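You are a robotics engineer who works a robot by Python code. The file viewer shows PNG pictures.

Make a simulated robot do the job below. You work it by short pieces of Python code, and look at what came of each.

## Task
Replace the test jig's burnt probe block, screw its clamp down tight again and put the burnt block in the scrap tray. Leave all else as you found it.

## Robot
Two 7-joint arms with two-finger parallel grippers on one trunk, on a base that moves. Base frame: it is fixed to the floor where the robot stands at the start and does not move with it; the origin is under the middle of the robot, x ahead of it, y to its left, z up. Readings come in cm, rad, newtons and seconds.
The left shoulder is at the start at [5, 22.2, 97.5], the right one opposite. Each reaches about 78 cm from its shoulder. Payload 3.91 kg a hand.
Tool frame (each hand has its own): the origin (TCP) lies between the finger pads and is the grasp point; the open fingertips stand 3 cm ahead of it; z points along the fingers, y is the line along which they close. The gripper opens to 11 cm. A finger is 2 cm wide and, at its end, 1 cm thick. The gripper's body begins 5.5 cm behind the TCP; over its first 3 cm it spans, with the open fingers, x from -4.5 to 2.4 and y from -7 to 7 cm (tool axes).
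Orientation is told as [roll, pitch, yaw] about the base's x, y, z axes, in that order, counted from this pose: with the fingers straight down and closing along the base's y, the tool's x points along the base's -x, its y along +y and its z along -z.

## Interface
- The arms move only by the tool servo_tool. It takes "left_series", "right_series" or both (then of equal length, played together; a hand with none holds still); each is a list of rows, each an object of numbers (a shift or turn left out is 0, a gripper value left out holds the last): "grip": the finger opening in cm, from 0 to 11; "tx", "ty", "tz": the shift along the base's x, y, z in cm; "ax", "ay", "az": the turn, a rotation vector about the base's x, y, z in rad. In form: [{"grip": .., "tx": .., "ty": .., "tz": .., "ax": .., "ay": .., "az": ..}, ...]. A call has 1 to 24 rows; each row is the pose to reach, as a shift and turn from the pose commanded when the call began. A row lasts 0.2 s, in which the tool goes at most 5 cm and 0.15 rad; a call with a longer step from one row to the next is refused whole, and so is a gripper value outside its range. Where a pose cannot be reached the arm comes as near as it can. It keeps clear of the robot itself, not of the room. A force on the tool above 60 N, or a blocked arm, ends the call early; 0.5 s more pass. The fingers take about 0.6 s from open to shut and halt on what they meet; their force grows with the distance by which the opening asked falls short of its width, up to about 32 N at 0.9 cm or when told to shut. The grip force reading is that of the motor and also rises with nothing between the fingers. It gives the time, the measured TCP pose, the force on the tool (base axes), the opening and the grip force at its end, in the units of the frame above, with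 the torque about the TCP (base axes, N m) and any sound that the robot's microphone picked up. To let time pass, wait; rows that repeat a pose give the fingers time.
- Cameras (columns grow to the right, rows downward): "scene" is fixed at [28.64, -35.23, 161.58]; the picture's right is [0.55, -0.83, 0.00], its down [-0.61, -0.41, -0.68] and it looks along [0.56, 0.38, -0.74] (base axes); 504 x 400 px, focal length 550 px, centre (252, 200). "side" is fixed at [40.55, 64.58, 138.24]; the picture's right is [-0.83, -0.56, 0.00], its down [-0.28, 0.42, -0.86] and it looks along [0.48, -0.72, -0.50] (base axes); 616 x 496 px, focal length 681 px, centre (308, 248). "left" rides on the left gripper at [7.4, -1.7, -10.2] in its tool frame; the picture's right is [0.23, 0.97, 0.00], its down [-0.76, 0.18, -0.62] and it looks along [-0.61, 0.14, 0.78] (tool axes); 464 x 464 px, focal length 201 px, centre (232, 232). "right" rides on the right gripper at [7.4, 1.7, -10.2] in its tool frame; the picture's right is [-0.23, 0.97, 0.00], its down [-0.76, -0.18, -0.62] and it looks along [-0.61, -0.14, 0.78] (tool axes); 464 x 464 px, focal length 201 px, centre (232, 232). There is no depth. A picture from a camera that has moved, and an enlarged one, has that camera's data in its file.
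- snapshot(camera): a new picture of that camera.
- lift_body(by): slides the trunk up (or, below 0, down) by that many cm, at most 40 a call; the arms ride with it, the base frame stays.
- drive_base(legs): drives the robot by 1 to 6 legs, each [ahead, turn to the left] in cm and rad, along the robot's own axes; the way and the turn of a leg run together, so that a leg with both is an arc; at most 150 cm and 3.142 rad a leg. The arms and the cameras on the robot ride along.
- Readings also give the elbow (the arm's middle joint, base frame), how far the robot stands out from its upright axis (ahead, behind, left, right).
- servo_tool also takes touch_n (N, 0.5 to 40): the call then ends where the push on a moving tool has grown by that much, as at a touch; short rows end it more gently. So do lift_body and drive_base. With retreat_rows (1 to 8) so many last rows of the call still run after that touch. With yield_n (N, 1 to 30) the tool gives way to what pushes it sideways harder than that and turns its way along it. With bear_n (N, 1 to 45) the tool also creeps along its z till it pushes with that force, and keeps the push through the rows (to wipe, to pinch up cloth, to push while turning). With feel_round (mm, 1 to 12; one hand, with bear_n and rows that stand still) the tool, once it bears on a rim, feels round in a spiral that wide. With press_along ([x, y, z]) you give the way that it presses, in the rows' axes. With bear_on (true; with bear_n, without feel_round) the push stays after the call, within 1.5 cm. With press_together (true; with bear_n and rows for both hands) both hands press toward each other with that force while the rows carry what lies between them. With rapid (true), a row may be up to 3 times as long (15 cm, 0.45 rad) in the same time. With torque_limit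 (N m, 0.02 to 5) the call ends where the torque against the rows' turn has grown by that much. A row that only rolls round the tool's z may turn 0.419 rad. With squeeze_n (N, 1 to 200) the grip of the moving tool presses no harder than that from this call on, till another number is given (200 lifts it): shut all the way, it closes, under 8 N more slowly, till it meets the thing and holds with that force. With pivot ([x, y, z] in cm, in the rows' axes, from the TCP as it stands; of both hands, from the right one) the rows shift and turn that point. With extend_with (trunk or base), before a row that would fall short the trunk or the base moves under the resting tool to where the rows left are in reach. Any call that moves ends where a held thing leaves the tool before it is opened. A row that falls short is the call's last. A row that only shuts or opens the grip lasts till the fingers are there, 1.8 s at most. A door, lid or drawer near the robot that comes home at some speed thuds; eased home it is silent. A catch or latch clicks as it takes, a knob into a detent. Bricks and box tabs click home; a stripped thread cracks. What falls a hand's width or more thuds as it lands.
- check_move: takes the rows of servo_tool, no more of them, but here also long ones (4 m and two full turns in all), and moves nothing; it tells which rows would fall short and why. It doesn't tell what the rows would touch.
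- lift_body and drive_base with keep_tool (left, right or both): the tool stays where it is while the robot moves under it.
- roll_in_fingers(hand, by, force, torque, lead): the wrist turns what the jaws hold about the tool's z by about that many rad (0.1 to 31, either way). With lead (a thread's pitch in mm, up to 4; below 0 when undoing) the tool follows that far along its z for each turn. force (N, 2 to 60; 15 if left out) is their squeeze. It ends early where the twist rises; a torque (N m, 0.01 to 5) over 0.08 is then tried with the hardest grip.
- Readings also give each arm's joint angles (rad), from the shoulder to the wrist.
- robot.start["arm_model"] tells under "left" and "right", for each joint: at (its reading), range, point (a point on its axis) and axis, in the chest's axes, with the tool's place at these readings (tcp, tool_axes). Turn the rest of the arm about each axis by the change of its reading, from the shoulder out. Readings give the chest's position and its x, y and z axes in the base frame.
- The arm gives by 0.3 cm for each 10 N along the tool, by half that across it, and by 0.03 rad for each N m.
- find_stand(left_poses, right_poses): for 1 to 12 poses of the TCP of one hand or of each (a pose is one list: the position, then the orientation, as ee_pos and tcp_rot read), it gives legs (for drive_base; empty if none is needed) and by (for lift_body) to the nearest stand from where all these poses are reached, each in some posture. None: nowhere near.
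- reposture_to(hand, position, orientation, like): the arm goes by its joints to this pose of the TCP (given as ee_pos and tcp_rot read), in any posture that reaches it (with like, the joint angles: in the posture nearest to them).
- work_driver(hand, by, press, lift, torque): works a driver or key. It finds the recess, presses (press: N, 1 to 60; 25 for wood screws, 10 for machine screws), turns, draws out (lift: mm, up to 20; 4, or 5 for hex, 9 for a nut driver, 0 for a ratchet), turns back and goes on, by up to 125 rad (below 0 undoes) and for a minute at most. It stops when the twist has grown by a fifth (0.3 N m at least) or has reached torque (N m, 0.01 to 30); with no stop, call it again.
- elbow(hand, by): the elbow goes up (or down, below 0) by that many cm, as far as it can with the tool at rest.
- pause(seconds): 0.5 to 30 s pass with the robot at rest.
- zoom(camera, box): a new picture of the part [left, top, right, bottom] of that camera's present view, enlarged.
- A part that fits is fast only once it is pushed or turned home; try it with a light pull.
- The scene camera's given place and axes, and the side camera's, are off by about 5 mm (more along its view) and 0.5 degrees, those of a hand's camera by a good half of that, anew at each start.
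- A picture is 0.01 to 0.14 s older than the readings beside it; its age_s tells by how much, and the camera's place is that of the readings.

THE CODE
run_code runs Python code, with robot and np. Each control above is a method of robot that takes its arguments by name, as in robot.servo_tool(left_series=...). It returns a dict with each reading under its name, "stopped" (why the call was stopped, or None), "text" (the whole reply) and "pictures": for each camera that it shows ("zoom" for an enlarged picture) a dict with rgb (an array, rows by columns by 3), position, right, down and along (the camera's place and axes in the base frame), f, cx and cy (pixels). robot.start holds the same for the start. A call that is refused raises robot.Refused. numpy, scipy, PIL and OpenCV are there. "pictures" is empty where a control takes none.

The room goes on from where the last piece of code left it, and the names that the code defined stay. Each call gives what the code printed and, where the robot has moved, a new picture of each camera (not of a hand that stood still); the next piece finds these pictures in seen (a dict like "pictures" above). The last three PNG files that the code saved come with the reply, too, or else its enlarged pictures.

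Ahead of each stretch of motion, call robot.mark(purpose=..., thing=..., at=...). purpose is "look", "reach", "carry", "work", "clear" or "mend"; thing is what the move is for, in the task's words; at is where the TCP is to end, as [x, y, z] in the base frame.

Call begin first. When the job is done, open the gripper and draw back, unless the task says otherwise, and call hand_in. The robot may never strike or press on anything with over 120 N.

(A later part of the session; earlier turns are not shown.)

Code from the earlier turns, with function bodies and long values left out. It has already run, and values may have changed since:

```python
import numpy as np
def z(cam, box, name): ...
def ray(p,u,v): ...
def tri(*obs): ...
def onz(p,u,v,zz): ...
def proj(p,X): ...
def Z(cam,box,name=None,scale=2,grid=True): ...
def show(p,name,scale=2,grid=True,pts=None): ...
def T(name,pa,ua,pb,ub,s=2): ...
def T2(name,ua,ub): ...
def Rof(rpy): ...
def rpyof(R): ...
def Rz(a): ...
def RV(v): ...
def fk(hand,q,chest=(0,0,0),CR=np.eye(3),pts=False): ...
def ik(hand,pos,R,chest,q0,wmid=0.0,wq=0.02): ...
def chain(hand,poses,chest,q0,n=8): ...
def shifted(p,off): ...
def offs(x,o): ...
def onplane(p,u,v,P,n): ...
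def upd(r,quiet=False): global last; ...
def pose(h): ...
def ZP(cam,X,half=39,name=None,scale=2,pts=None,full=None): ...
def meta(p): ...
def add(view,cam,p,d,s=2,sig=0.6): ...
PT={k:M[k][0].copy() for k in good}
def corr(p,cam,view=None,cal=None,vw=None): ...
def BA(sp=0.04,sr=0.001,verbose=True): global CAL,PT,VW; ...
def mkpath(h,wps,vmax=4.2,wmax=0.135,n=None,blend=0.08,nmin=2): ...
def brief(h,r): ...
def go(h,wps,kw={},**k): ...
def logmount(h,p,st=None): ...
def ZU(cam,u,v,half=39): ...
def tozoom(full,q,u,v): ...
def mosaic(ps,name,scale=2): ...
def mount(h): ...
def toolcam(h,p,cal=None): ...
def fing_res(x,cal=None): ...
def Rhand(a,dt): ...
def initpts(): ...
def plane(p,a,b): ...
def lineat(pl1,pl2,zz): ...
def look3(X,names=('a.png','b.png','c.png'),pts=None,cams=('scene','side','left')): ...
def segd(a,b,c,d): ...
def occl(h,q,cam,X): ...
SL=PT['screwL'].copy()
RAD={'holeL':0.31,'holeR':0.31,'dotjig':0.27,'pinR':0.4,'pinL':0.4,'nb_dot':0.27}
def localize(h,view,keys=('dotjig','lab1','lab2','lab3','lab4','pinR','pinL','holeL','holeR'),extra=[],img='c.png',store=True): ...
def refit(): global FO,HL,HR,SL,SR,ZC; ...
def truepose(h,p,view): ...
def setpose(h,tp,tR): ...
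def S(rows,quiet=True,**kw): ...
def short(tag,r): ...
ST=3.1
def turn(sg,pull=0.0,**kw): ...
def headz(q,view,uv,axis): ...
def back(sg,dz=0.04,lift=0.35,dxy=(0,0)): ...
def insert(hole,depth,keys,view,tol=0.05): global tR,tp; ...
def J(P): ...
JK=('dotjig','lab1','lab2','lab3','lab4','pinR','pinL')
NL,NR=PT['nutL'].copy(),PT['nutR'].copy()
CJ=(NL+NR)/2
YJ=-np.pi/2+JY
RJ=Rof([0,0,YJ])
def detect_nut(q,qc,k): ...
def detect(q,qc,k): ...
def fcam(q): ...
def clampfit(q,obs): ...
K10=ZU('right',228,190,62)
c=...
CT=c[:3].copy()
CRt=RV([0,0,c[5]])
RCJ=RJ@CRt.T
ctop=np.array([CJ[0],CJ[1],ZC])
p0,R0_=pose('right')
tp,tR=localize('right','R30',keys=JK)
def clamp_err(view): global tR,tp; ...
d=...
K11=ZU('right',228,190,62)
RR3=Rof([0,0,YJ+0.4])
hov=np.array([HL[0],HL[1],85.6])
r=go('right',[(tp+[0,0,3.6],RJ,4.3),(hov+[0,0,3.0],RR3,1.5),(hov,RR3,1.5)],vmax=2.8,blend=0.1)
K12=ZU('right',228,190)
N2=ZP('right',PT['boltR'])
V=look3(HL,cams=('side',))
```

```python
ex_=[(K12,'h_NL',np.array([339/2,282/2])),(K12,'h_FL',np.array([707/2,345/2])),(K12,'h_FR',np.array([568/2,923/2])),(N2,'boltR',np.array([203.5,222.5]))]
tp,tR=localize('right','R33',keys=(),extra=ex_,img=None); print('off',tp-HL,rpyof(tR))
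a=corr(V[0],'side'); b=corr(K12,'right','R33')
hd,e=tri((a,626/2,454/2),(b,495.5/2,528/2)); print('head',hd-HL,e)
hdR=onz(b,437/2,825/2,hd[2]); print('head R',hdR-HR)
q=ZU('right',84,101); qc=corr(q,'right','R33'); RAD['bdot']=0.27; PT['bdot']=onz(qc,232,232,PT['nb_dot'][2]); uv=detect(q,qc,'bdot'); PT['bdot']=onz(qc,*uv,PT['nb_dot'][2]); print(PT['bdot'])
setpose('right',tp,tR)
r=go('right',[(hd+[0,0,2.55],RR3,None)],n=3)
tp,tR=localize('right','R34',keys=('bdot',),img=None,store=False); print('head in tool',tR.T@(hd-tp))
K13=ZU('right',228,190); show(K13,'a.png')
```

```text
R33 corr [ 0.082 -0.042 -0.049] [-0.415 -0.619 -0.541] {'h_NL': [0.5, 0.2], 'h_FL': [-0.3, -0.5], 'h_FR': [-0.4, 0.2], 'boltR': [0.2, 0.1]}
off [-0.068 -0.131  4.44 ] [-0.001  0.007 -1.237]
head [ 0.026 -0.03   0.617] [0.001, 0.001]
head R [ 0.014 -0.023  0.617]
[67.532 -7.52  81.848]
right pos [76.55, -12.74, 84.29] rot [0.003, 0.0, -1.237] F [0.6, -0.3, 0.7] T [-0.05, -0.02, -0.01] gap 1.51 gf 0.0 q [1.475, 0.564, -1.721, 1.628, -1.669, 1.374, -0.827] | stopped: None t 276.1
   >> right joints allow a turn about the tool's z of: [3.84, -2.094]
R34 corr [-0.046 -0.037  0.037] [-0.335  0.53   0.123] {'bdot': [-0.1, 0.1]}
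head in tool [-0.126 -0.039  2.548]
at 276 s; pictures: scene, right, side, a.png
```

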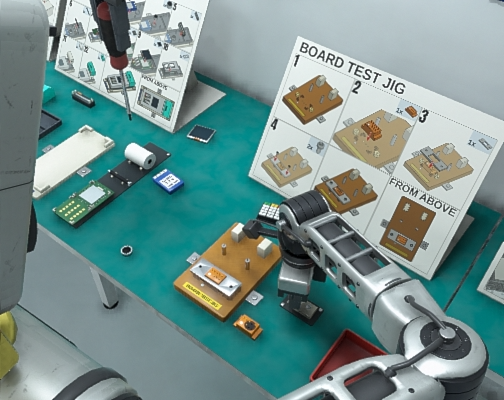

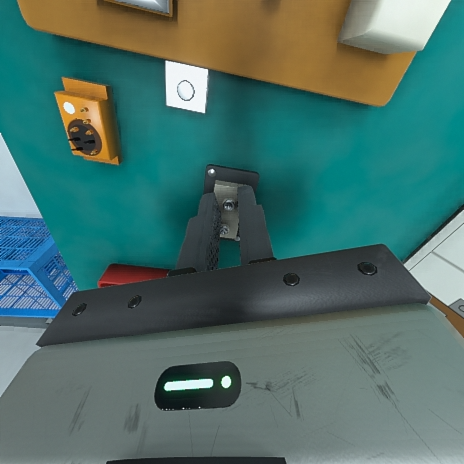

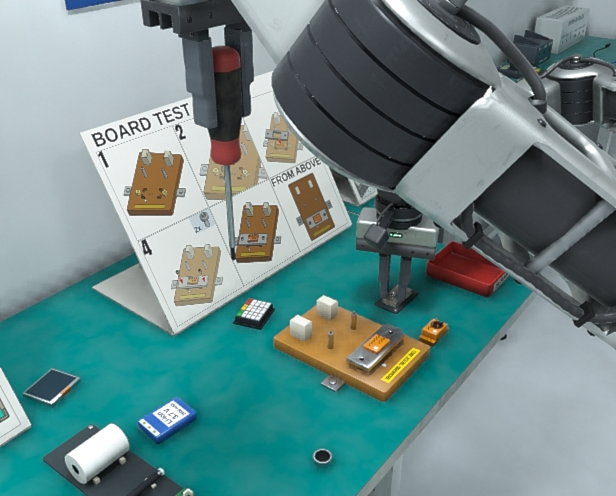

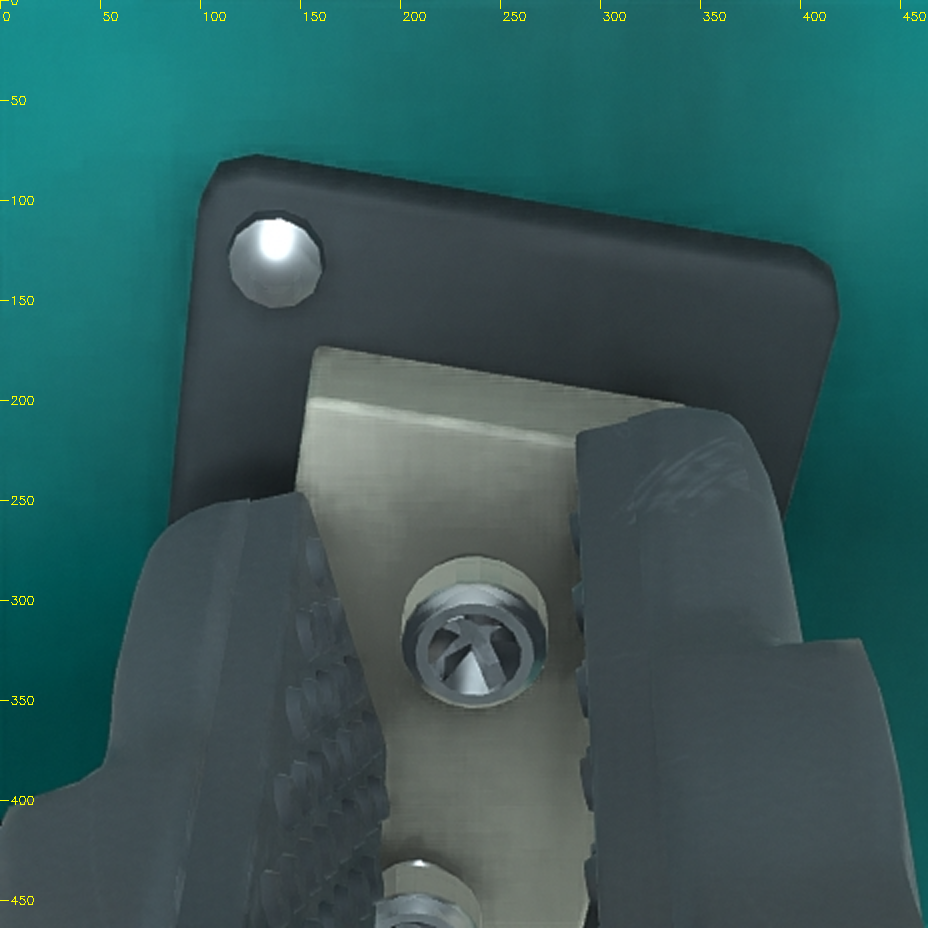

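```python
PT['hdL']=hd.copy()
tp,tR=localize('right','R34',keys=('bdot',),extra=[(K13,'hdL',np.array([474/2,656/2])),(K13,'h_NL',np.array([306/2,397/2]))],img=None,store=False); e=tR.T@(hd-tp); print('head in tool',e)
if abs(e[0])>0.06:
    d=(hd-tp)*0.8; r=S([{'tx':d[0],'ty':d[1]}])
r=S([{'grip':0}],squeeze_n=18); short('shut',r)
K13=ZU('right',228,190); show(K13,'b.png')
V=look3(HL,cams=('side',))
```

```text
R34 corr [-0.034 -0.036  0.052] [-0.306  0.587 -0.033] {'bdot': [-0.1, 0.0], 'hdL': [-0.4, -0.5], 'h_NL': [0.5, 0.6]}
head in tool [-0.124 -0.049  2.563]
shut p [76.66, -12.75, 84.34] yaw 0.40 F [-0.4, -0.8, 0.1] T [-0.02, 0.01, 0.0] gap 0.81 gf 23.9 t 277.4
at 277 s; pictures: scene, right, side, b.png, a.png
```

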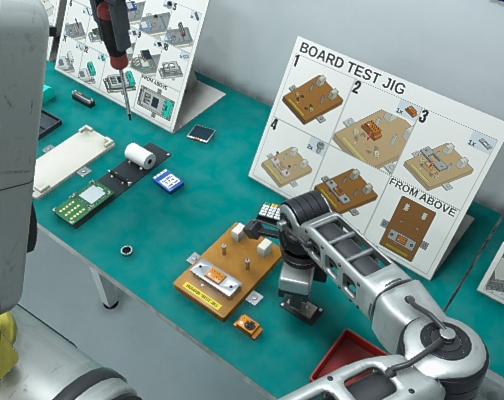

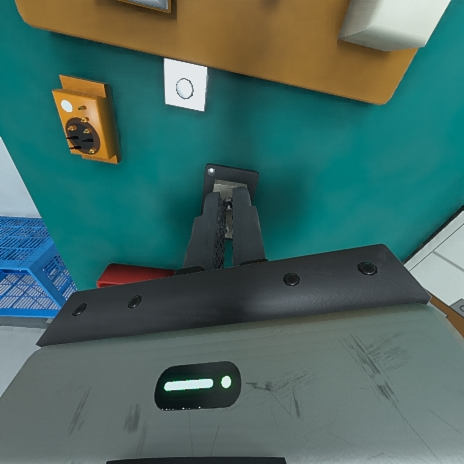

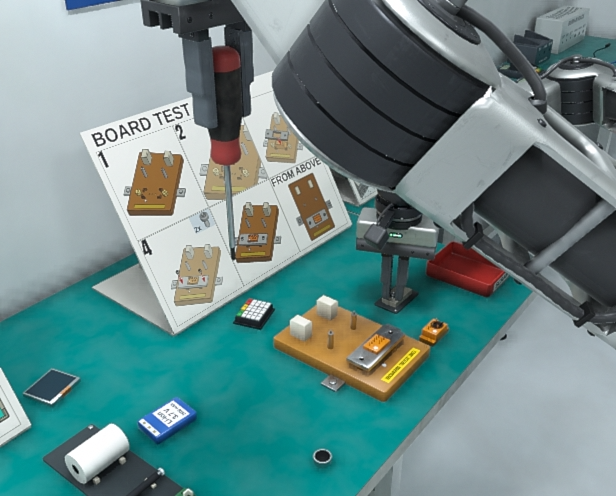

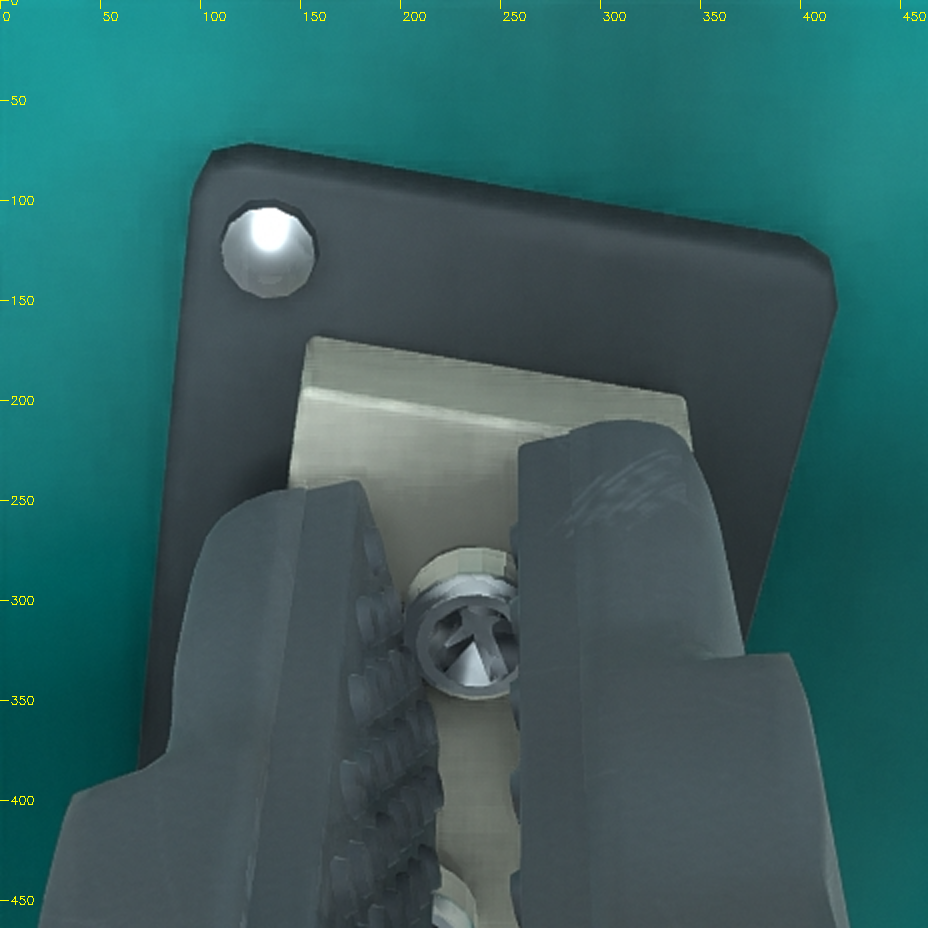

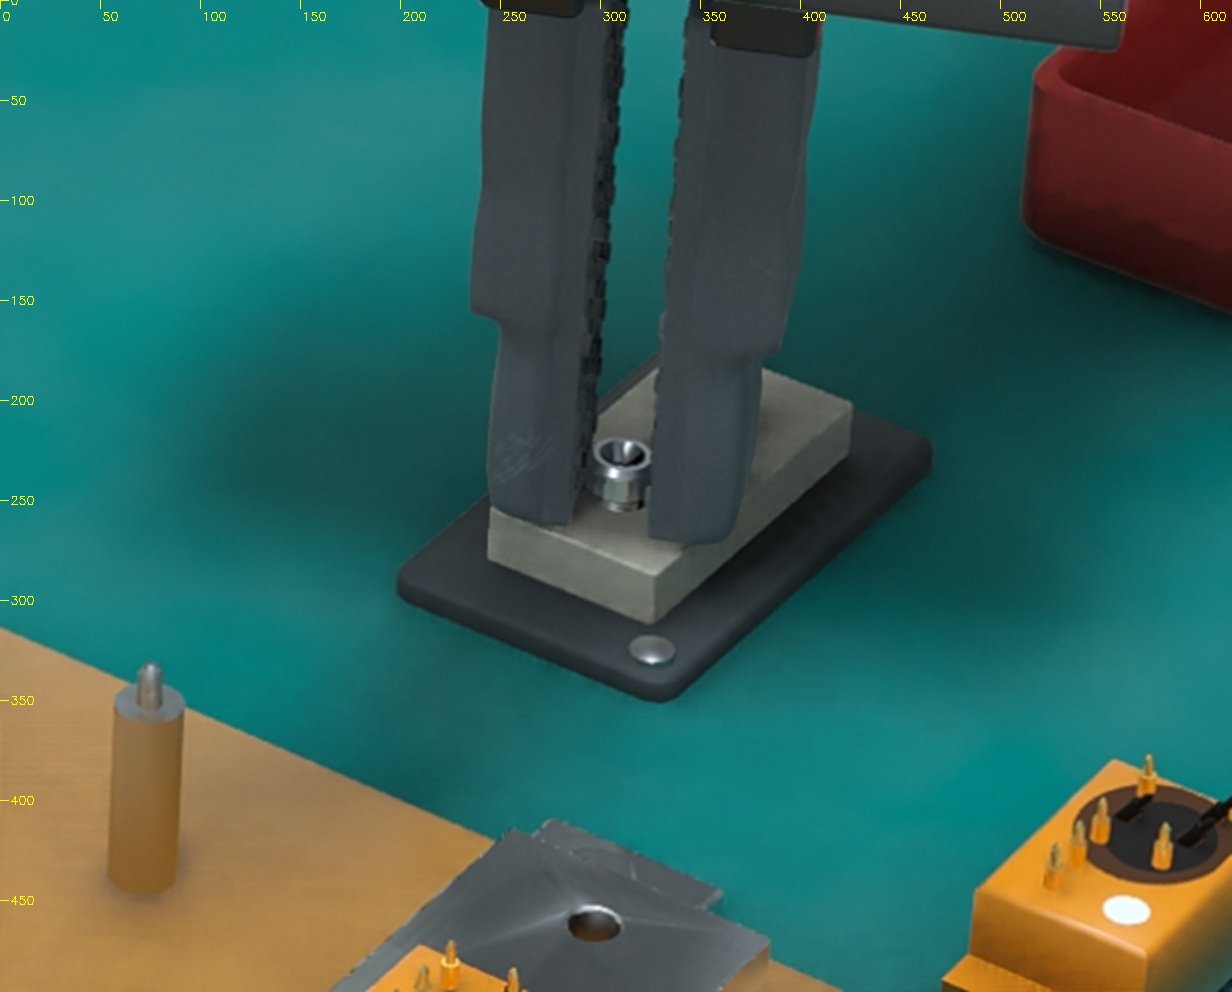

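```python
tp,tR=localize('right','R35',keys=('bdot',),img=None,store=False); setpose('right',tp,tR)
RR5=Rof([0,0,YJ+0.5]); hov=np.array([NL[0],NL[1],ZC+4.35])
robot.mark(purpose='carry',thing='left clamp screw',at=[NL[0],NL[1],86.3])
r=go('right',[(tp+[0,0,4.9],tR,None),(hov+[0,0,2.0],RR5,None),(hov,RR5,None)],vmax=2.2,blend=0.08)
tp,tR=localize('right','R36',keys=JK); print('off',tp-NL,rpyof(tR))
K14=ZU('right',228,195); show(K14,'b.png')
V=look3(SL,cams=('side',))
```

```text
R35 corr [ 0.066 -0.034 -0.034] [-0.209 -0.642  0.258] {'bdot': [0.1, 0.0]}
right pos [72.11, 4.25, 87.22] rot [0.004, -0.007, -1.144] F [0.1, 0.3, 1.2] T [-0.01, 0.0, 0.01] gap 0.81 gf 24.4 q [1.517, 0.103, -1.688, 1.496, -1.621, 1.449, -0.6] | stopped: None t 280.7
   >> right joints allow a turn about the tool's z of: [3.665, -2.269]
R36 corr [-0.045  0.006  0.097] [-0.752  0.509  0.938] {'dotjig': [-0.3, 0.2], 'lab1': [-0.4, -0.4], 'lab2': [0.1, -0.1], 'lab3': [0.3, 0.2], 'lab4': [0.4, 0.3]}
off [-0.119 -0.052  5.013] [ 0.003 -0.007 -1.145]
at 281 s; pictures: scene, right, side, c.png, b.png, a.png
```

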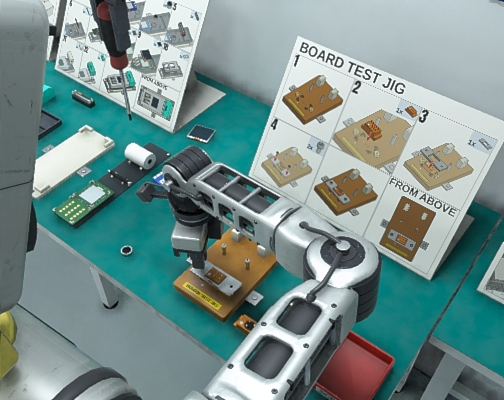

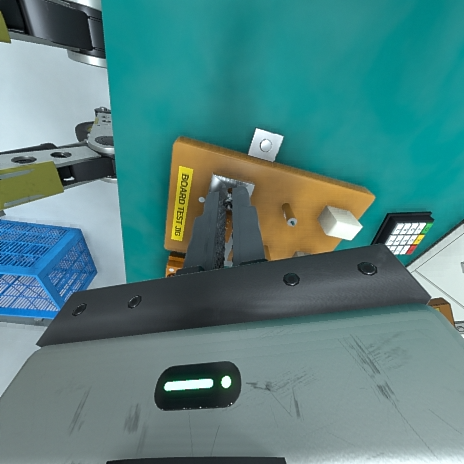

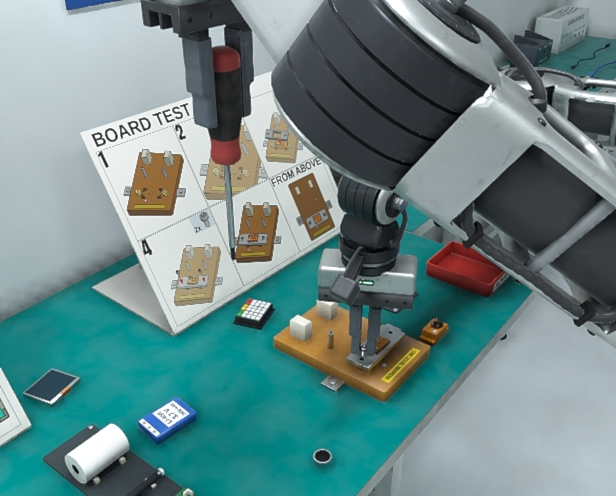

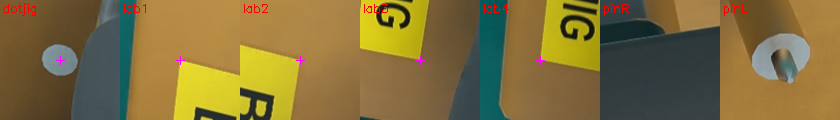

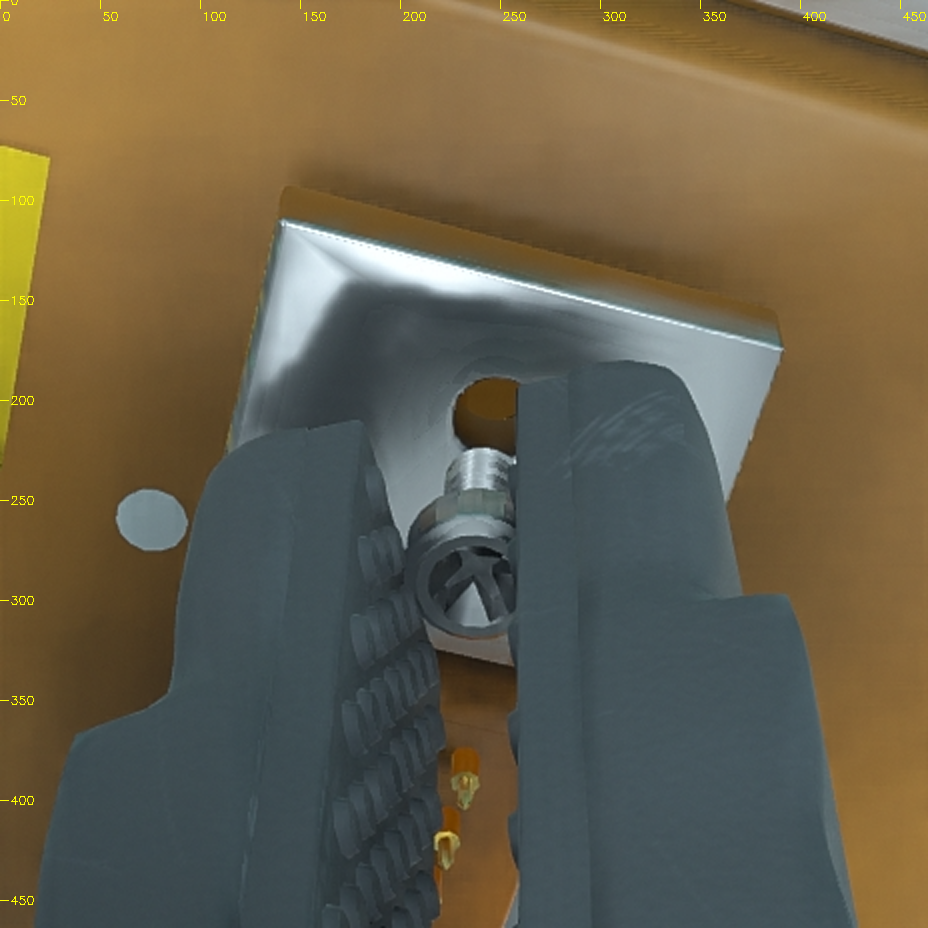

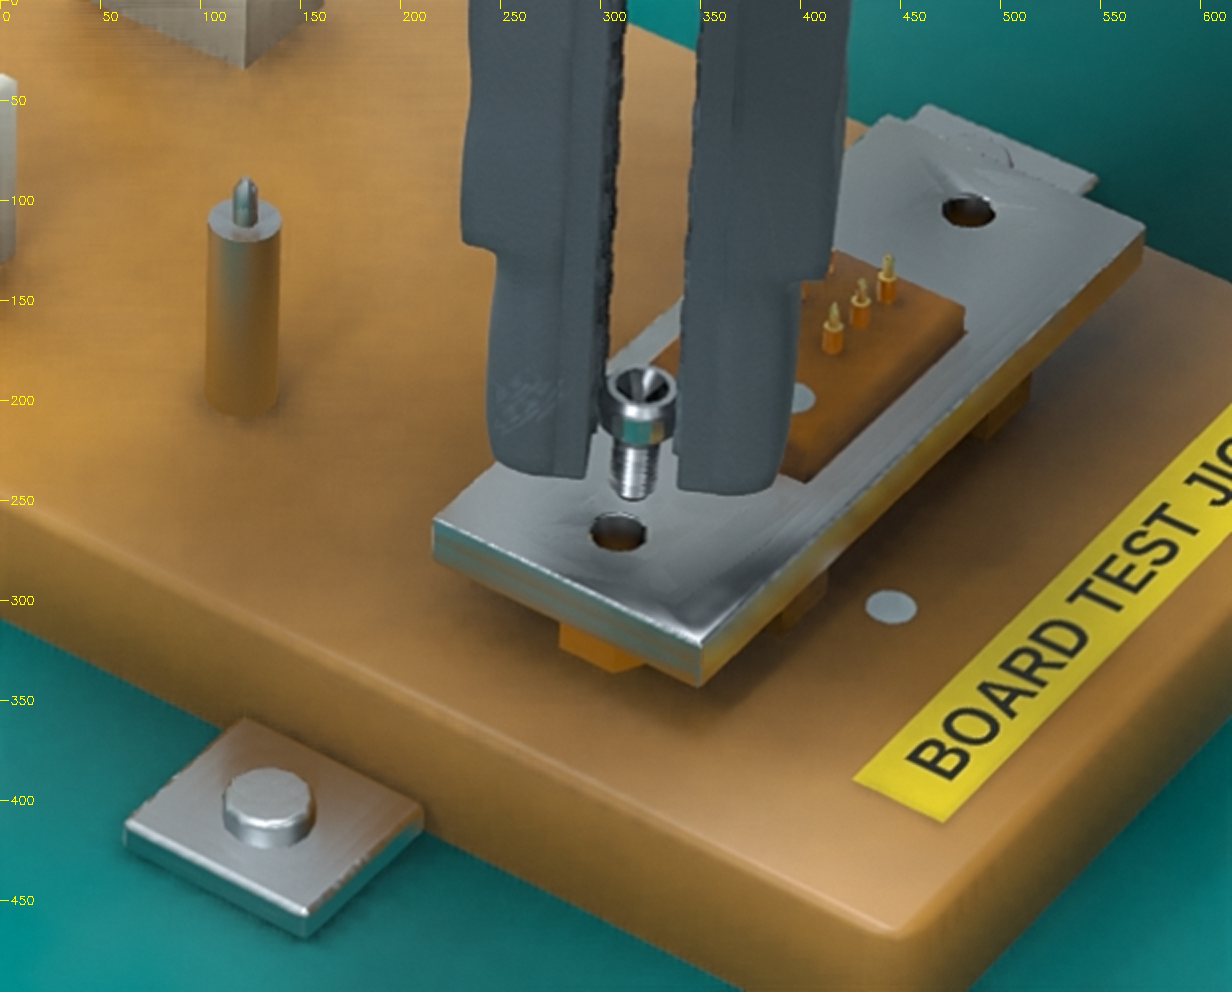

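```python
a=corr(V[0],'side'); b=corr(K14,'right','R36')
hd,e=tri((a,642.5/2,385/2),(b,475/2,587/2)); print('head',hd-NL,e,tR.T@(hd-tp))
tt,e=tri((a,633/2,487/2),(b,481/2,477/2)); print('tip',tt-NL,e,tR.T@(tt-tp))
print('axis',(hd-tt)/np.linalg.norm(hd-tt))
hL=onz(a,618/2,532/2,ZC); hR=onz(a,968.5/2,210.5/2,ZC); print('holes',hL-NL,hR-NR,onz(b,495/2,419/2,ZC)-NL)
```

```text
head [-0.099 -0.099  2.503] [0.004, 0.004] [-0.035 -0.009  2.51 ]
tip [-0.068 -0.074  1.159] [0.007, 0.007] [-0.016  0.025  3.855]
axis [-0.023 -0.019  1.   ]
holes [0.045 0.01  0.561] [ 0.043 -0.01   0.556] [-0.004  0.044  0.561]
at 281 s; pictures: none, as the robot has not moved
```

```python
STIP=np.array([-0.016,0.025,3.87])
def screw_err(N,view):
    global tp,tR
    tp,tR=localize('right',view,keys=JK,img=None,store=False); d=N-(tp+tR@STIP); print('tip to nut',d,'rot',rpyof(tR)-[0,0,YJ]); return d
def put_screw(N,aim,view):
    d=N+aim-(tp+tR@STIP)
    if np.hypot(d[0],d[1])>0.05:
        S([{'tx':d[0]*.9,'ty':d[1]*.9,'tz':min(d[2]+0.8,0)}],touch_n=4); d=screw_err(N,view+'a')+aim
    if np.hypot(d[0],d[1])<0.11:
        r=S([{'tx':d[0]*.8,'ty':d[1]*.8,'tz':d[2]+h} for h in(0.65,0.5,0.3,0.1,-0.05,-0.17)],touch_n=4); short('down',r); screw_err(N,view+'b')
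put_screw(NL,np.array([0.015,0.015,0]),'R37')
K14=ZU('right',228,195); show(K14,'b.png')
V=look3(SL,cams=('side',))
```

```text
R37a corr [-0.066  0.01   0.018] [0.071 0.524 0.653] {'dotjig': [-0.3, 0.2], 'lab1': [-0.4, -0.3], 'lab3': [0.3, -0.0], 'lab4': [0.3, 0.1]}
tip to nut [-0.099 -0.002 -0.762] rot [ 0.003 -0.006  0.495]
right pos [72.16, 4.32, 86.22] rot [0.002, -0.004, -1.145] F [-0.2, -0.4, 0.3] T [-0.05, -0.02, -0.01] gap 0.8 gf 23.6 q [1.497, 0.096, -1.7, 1.482, -1.637, 1.431, -0.606] | stopped: stopped in row 6 (right hand): the force on the tool changed by as much as was asked; the commanded pose now lies on the row's line, as far along as the tool got t 283.2
   >> right joints allow a turn about the tool's z of: [3.665, -2.269]
   >> stopped in row 6 (right hand): the force on the tool changed by as much as was asked; the commanded pose now lies on the row's line, as far along as the tool got
down p [72.16, 4.32, 86.22] yaw 0.49 F [-0.2, -0.4, 0.3] T [-0.05, -0.02, -0.01] gap 0.8 gf 23.6 t 283.2
R37b corr [-0.059  0.04   0.006] [0.295 0.449 0.264] {'dotjig': [-0.2, 0.2], 'lab1': [-0.2, -0.3], 'lab3': [0.2, -0.0], 'lab4': [0.2, 0.1]}
tip to nut [-0.021 -0.027 -0.074] rot [ 0.004 -0.006  0.495]
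at 283 s; pictures: scene, right, side, b.png, a.png
```

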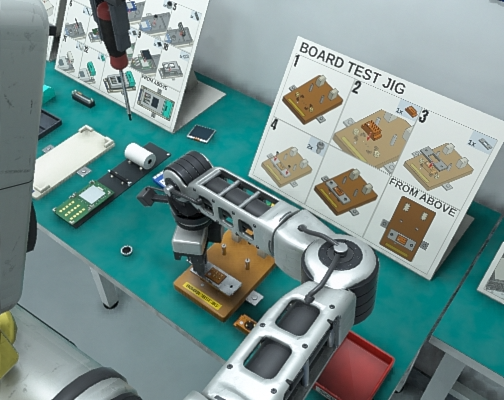

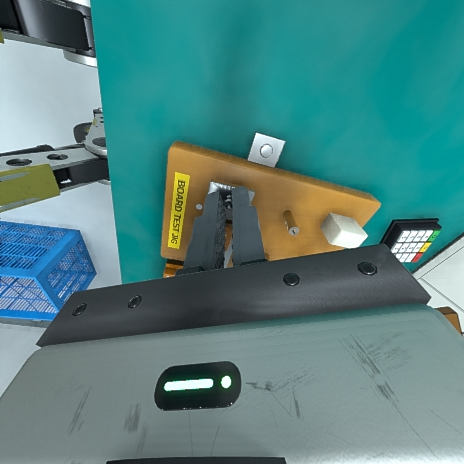

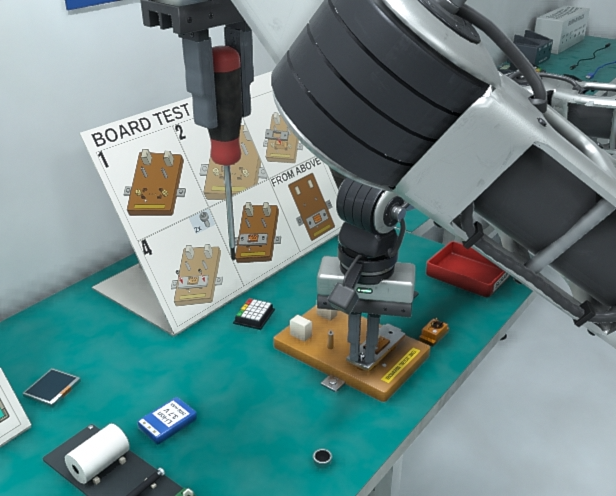

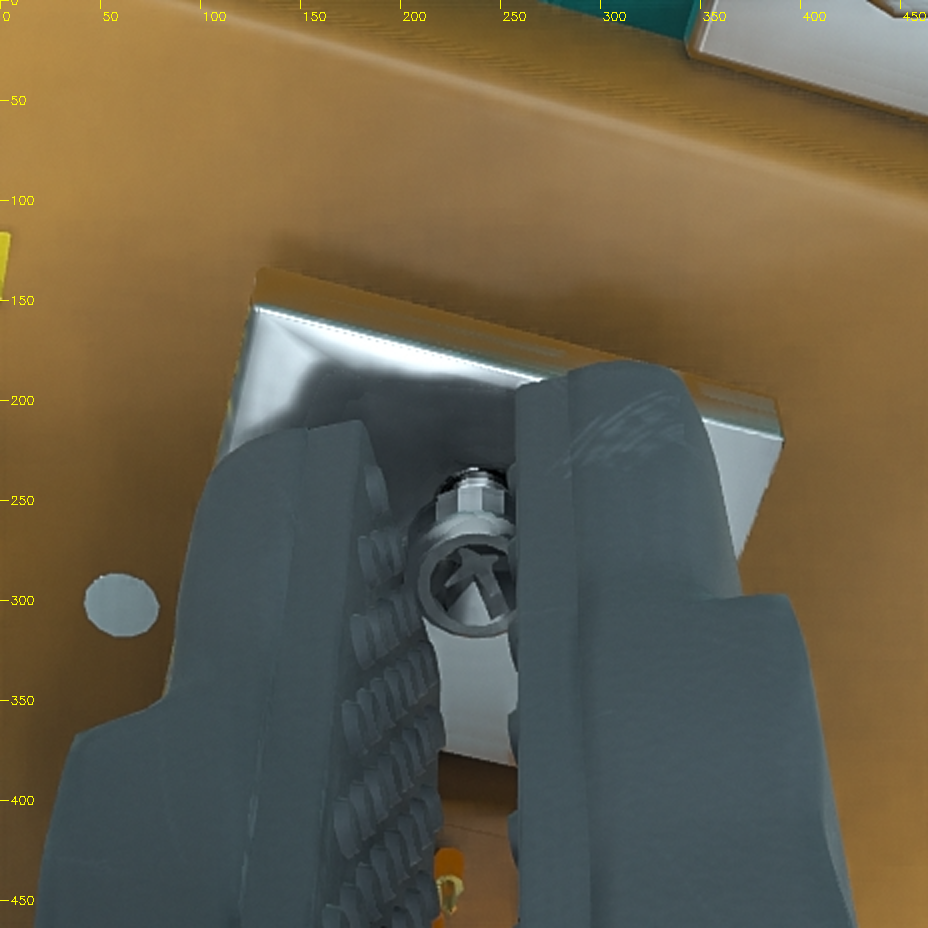

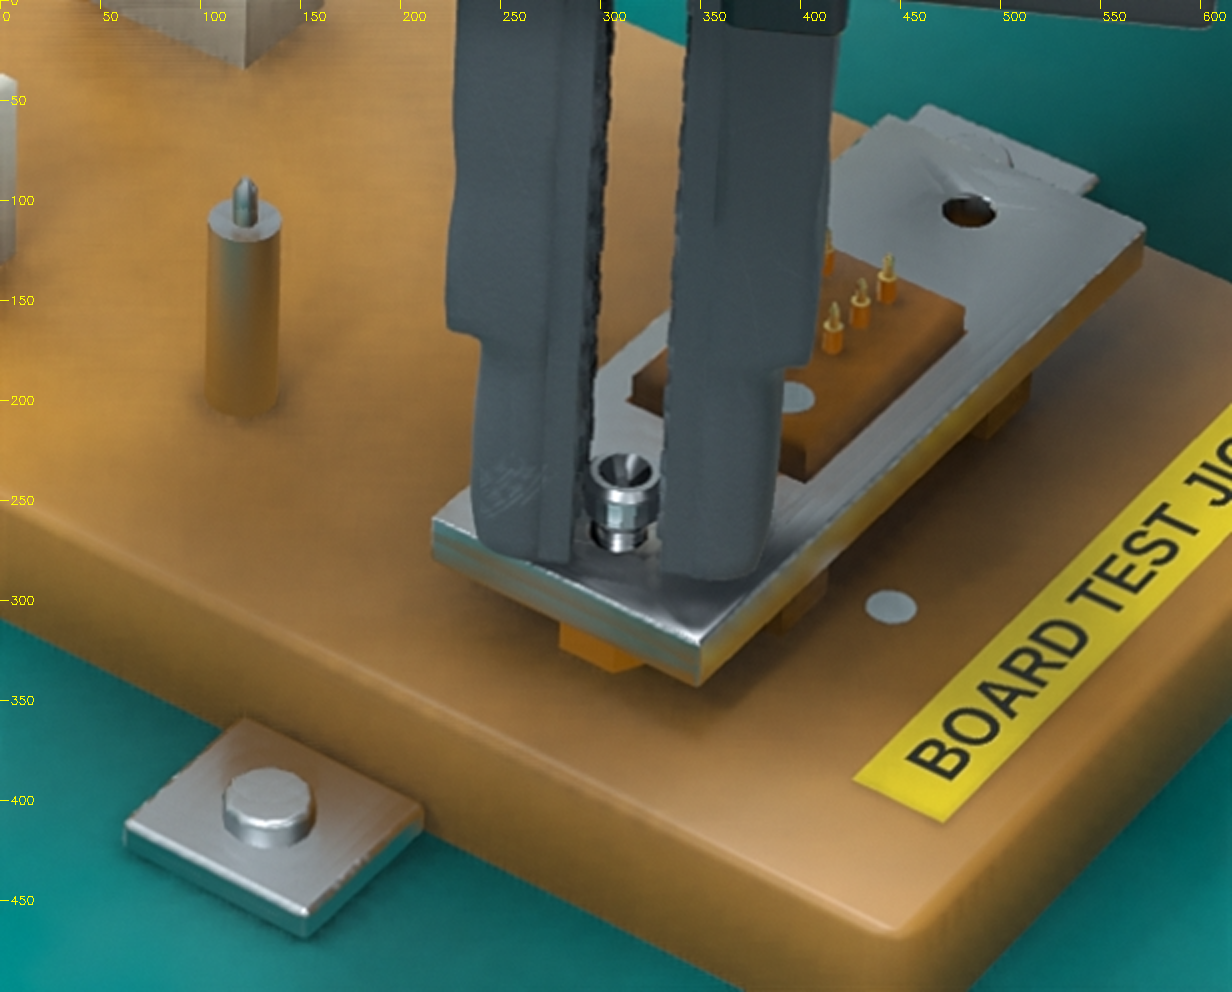

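```python
robot.mark(purpose='work',thing='left clamp screw',at=[NL[0],NL[1],86.1])
r=S([{'tz':-0.14}]+[{'tz':-0.14,'az':-ST*k/8} for k in range(1,9)],torque_limit=0.15); short(' turned',r)
if r['stopped'] is None:
    r=back(-1,dz=0.09,lift=0.5)
    screw_err(NL,'R38')
K14=ZU('right',228,195); show(K14,'b.png')
V=look3(SL,cams=('side',),pts=[SL])
```

```text
turned p [72.19, 4.27, 86.17] yaw 3.67 F [0.2, -3.1, 2.6] T [-0.04, -0.03, 0.0] gap 0.8 gf 24.0 t 285.5
back p [72.23, 4.22, 86.13] yaw 0.50 F [-0.4, -0.9, 0.0] T [-0.01, 0.05, 0.04] gap 1.32 gf 0.0 t 288.7
R38 corr [0.126 0.145 0.056] [-0.01  -0.721  2.894] {'lab1': [-0.5, -0.7], 'lab3': [0.5, 0.4], 'lab4': [0.4, 0.4]}
tip to nut [ 0.002 -0.022 -0.008] rot [ 0.002 -0.006  0.503]
at 289 s; pictures: scene, right, side, b.png, a.png
```

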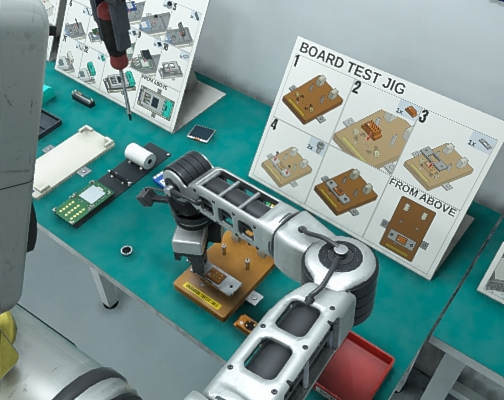

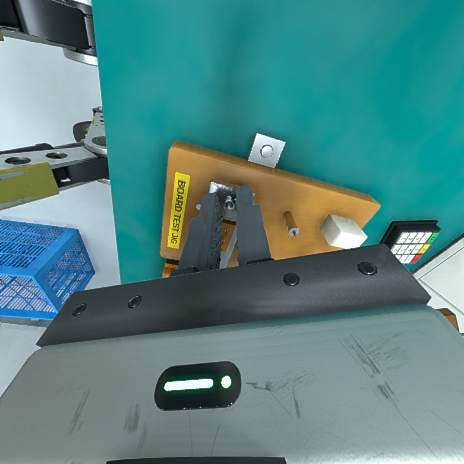

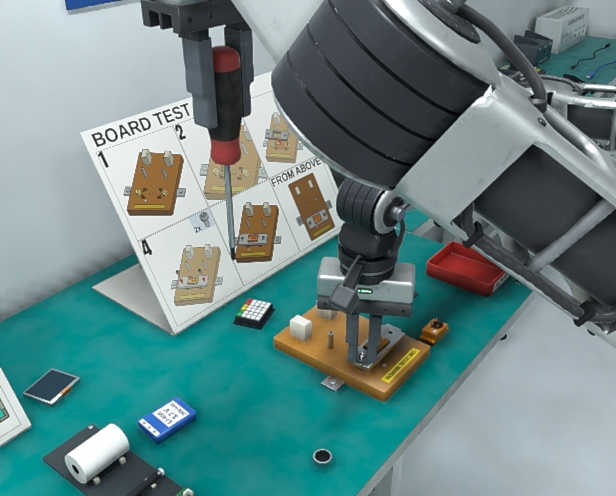

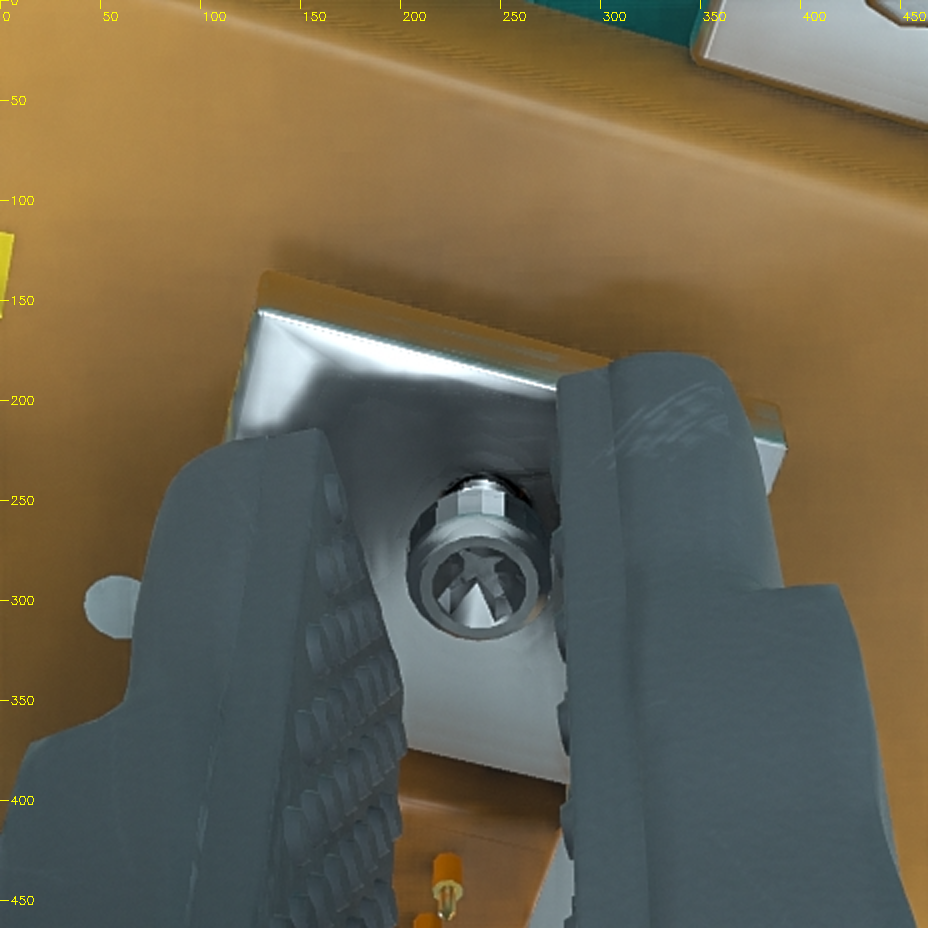

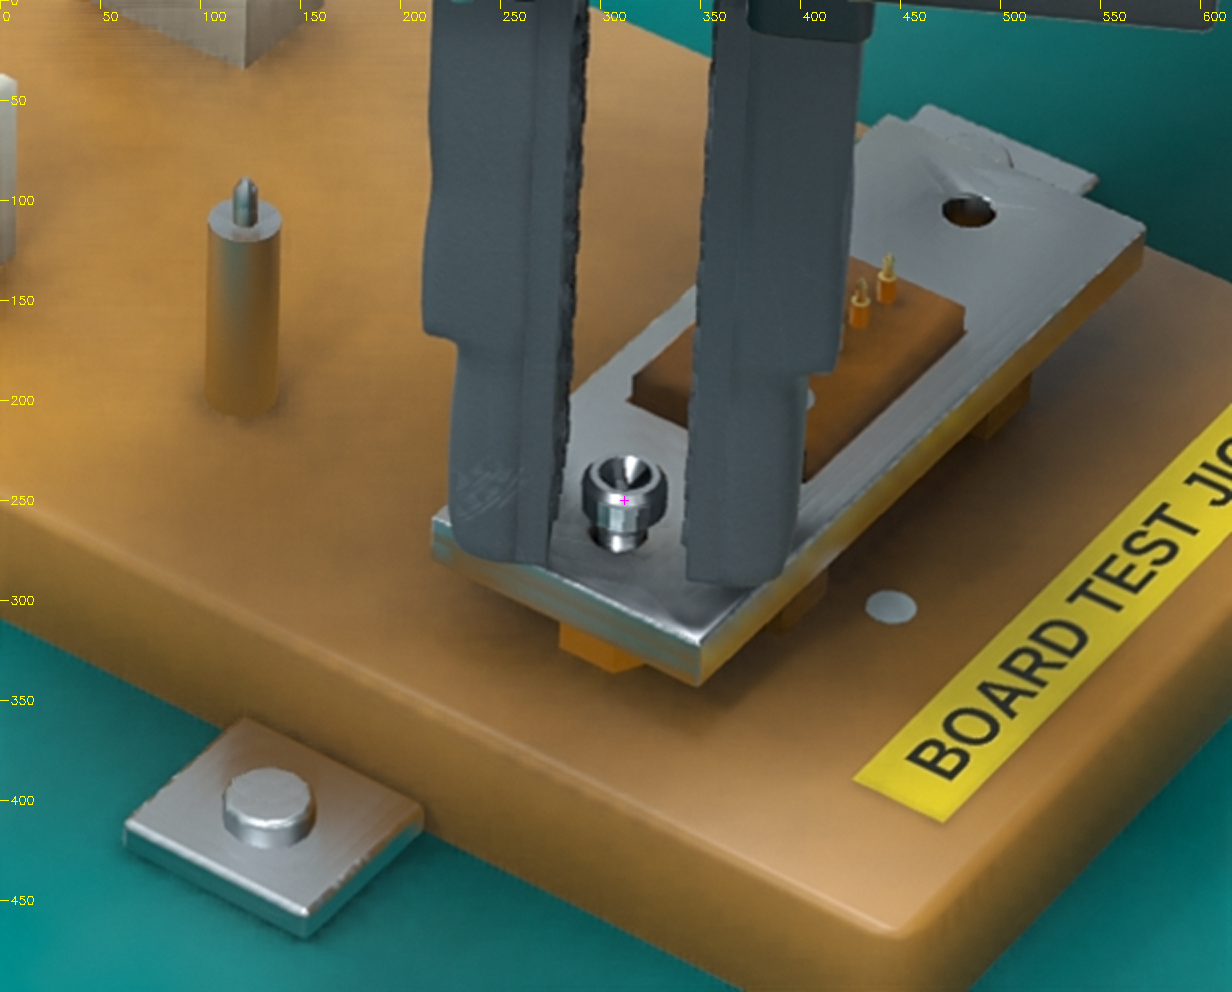

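```python
def spin_in(n,z0,lastback=False):
    zc=z0
    for i in range(n):
        r=turn(-1,torque_limit=0.15)
        if r['stopped']: return r
        if i<n-1 or lastback:
            nz=max(zc-0.03,86.12); r=back(-1,dz=nz-zc,lift=86.65-zc); zc=nz
            if r['stopped'] or abs(r['right_wrist_force'][2])>3: return r
    return r
r=spin_in(3,86.26,True)
V=look3(SL,cams=('side',),pts=[SL]); screw_err(NL,'R39')
```

```text
shut p [72.24, 4.21, 86.12] yaw 0.50 F [-0.1, 0.6, 0.8] T [0.01, 0.02, 0.0] gap 0.81 gf 21.2 t 289.2
 turned p [72.2, 4.37, 86.17] yaw 3.68 F [-0.5, -2.9, 1.2] T [-0.06, 0.05, -0.03] gap 0.8 gf 21.3 t 291.2
back p [72.32, 4.4, 86.13] yaw 0.50 F [0.8, -0.9, -0.9] T [0.0, 0.0, 0.04] gap 1.28 gf 0.0 t 294.3
 shut p [72.3, 4.39, 86.09] yaw 0.50 F [-3.3, -2.0, 1.6] T [-0.01, 0.02, 0.0] gap 0.8 gf 21.1 t 295.3
 turned p [72.2, 4.34, 86.02] yaw 3.68 F [1.0, -2.1, 0.6] T [-0.05, -0.07, 0.01] gap 0.8 gf 21.0 t 297.4
back p [72.27, 4.39, 85.96] yaw 0.50 F [-0.4, 0.1, 0.5] T [0.0, 0.01, -0.02] gap 1.31 gf 0.1 t 300.2
 shut p [72.23, 4.38, 85.96] yaw 0.50 F [-0.2, -0.3, 1.0] T [-0.03, 0.06, -0.03] gap 0.81 gf 20.3 t 301.0
 turned p [72.3, 4.41, 85.91] yaw 3.68 F [0.7, -3.3, 0.2] T [-0.07, -0.03, 0.04] gap 0.81 gf 20.6 t 303.1
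back p [72.09, 4.28, 85.96] yaw 0.50 F [0.5, -1.0, -0.1] T [0.02, -0.02, -0.01] gap 1.31 gf 0.1 t 305.7
R39 corr [-0.027 -0.074  0.098] [-1.047  0.352  2.   ] {'lab1': [-0.6, -0.2], 'lab2': [-0.1, 0.1], 'lab3': [0.4, 0.2], 'lab4': [0.5, 0.2]}
tip to nut [ 0.052 -0.012  0.117] rot [-0.001 -0.007  0.503]
at 306 s; pictures: scene, side, a.png
```

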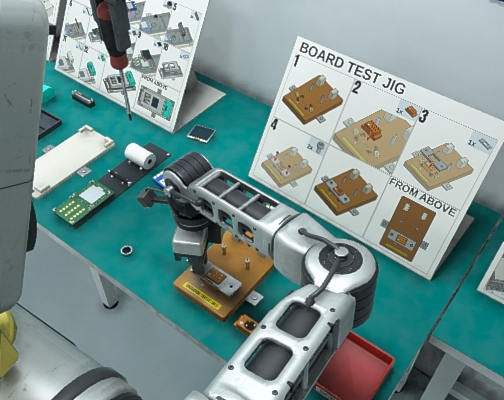

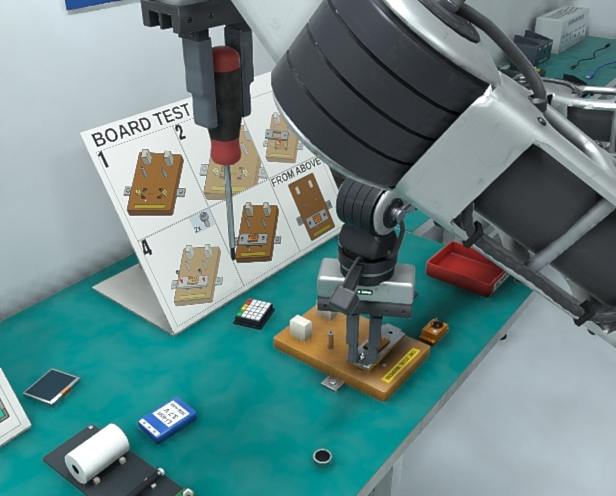

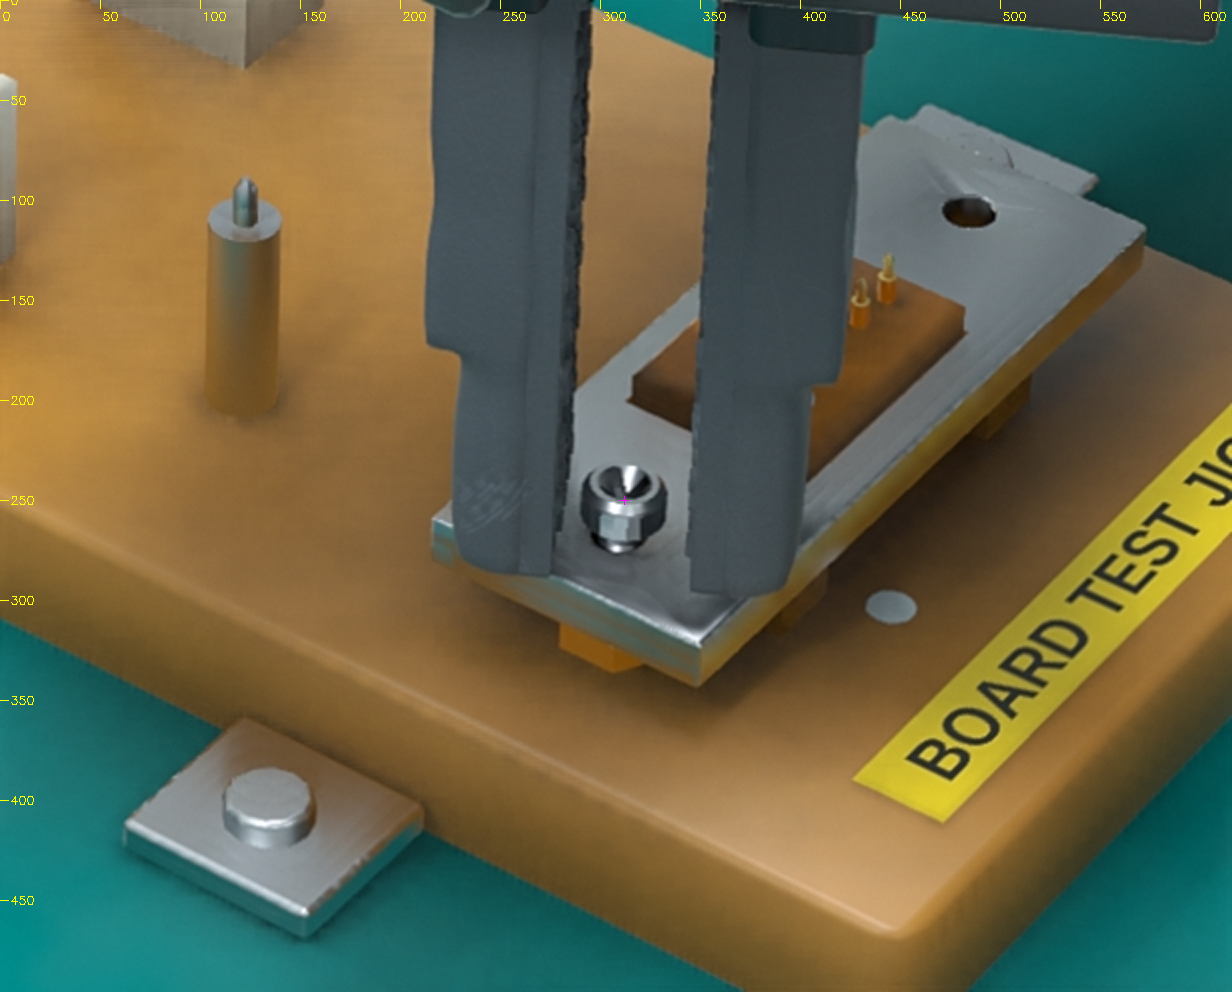

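```python
r=spin_in(3,86.14)
robot.mark(purpose='clear',thing='left clamp screw',at=[NL[0],NL[1],89])
S([{'grip':1.4}])
p0,R0_=pose('right'); hov=np.array([hdR[0],hdR[1],85.5])
robot.mark(purpose='reach',thing='right clamp screw',at=[HR[0],HR[1],84.3])
Ra=Rof([0,0,YJ-2.5]); Rb=Rof([0,0,YJ-1.05]); Rc=Rof([0,0,YJ+0.3]); RR4=Rof([0,0,YJ+0.42])
rows=mkpath('right',[(p0+[0,0,2.8],Ra,1.5),((p0+hov)/2+[0,0,3.2],Rb,1.5),(hov+[0,0.5,2.5],Rc,1.5),(hov,RR4,1.5)],vmax=2.2,wmax=0.145,blend=0.04)
W=np.array([[w['ax'],w['ay'],w['az']] for w in rows]); print(len(rows),np.abs(np.diff(W[:,2])).max(),W[-1])
try:
    r=S(rows,quiet=False)
except robot.Refused as e:
    print('refused',e)
K12=ZU('right',228,180,45); show(K12,'b.png')
```

```text
shut p [72.11, 4.3, 85.95] yaw 0.50 F [1.3, 0.2, 0.3] T [-0.02, -0.03, 0.01] gap 0.79 gf 18.4 t 306.3
 turned p [72.24, 4.23, 85.9] yaw 3.68 F [0.7, -3.4, -0.2] T [-0.04, -0.05, 0.03] gap 0.79 gf 18.0 t 308.4
back p [72.41, 4.32, 86.11] yaw 0.50 F [1.3, 0.6, 0.1] T [-0.02, -0.01, -0.02] gap 1.3 gf 0.1 t 311.3
 shut p [72.39, 4.32, 86.12] yaw 0.50 F [-0.5, 0.0, 0.1] T [0.01, -0.02, -0.01] gap 0.84 gf 20.7 t 311.9
 turned p [72.4, 4.28, 86.08] yaw 3.68 F [-0.4, -1.3, 2.2] T [-0.03, 0.04, 0.01] gap 0.83 gf 21.8 t 314.1
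back p [72.44, 4.32, 86.07] yaw 0.50 F [-0.2, 0.4, 1.1] T [0.01, 0.02, -0.02] gap 1.28 gf 0.1 t 317.1
 shut p [72.4, 4.31, 86.06] yaw 0.50 F [-0.5, 0.0, 0.7] T [0.0, 0.02, 0.01] gap 0.81 gf 21.5 t 317.6
 turned p [72.2, 4.28, 85.91] yaw 3.67 F [0.6, -2.6, 0.9] T [-0.1, -0.01, 0.02] gap 0.8 gf 21.3 t 319.8
24 0.1432990277276751 [-0.     0.005  3.027]
right pos [76.36, -15.24, 85.6] rot [-0.002, -0.007, -1.213] F [1.0, -0.2, 0.4] T [0.01, -0.02, 0.03] gap 1.43 gf 0.1 q [1.431, 0.642, -1.623, 1.669, -1.702, 1.452, -0.894] | stopped: None t 325.6
   >> right joints allow a turn about the tool's z of: [3.84, -2.094]
at 326 s; pictures: scene, right, side, b.png
```

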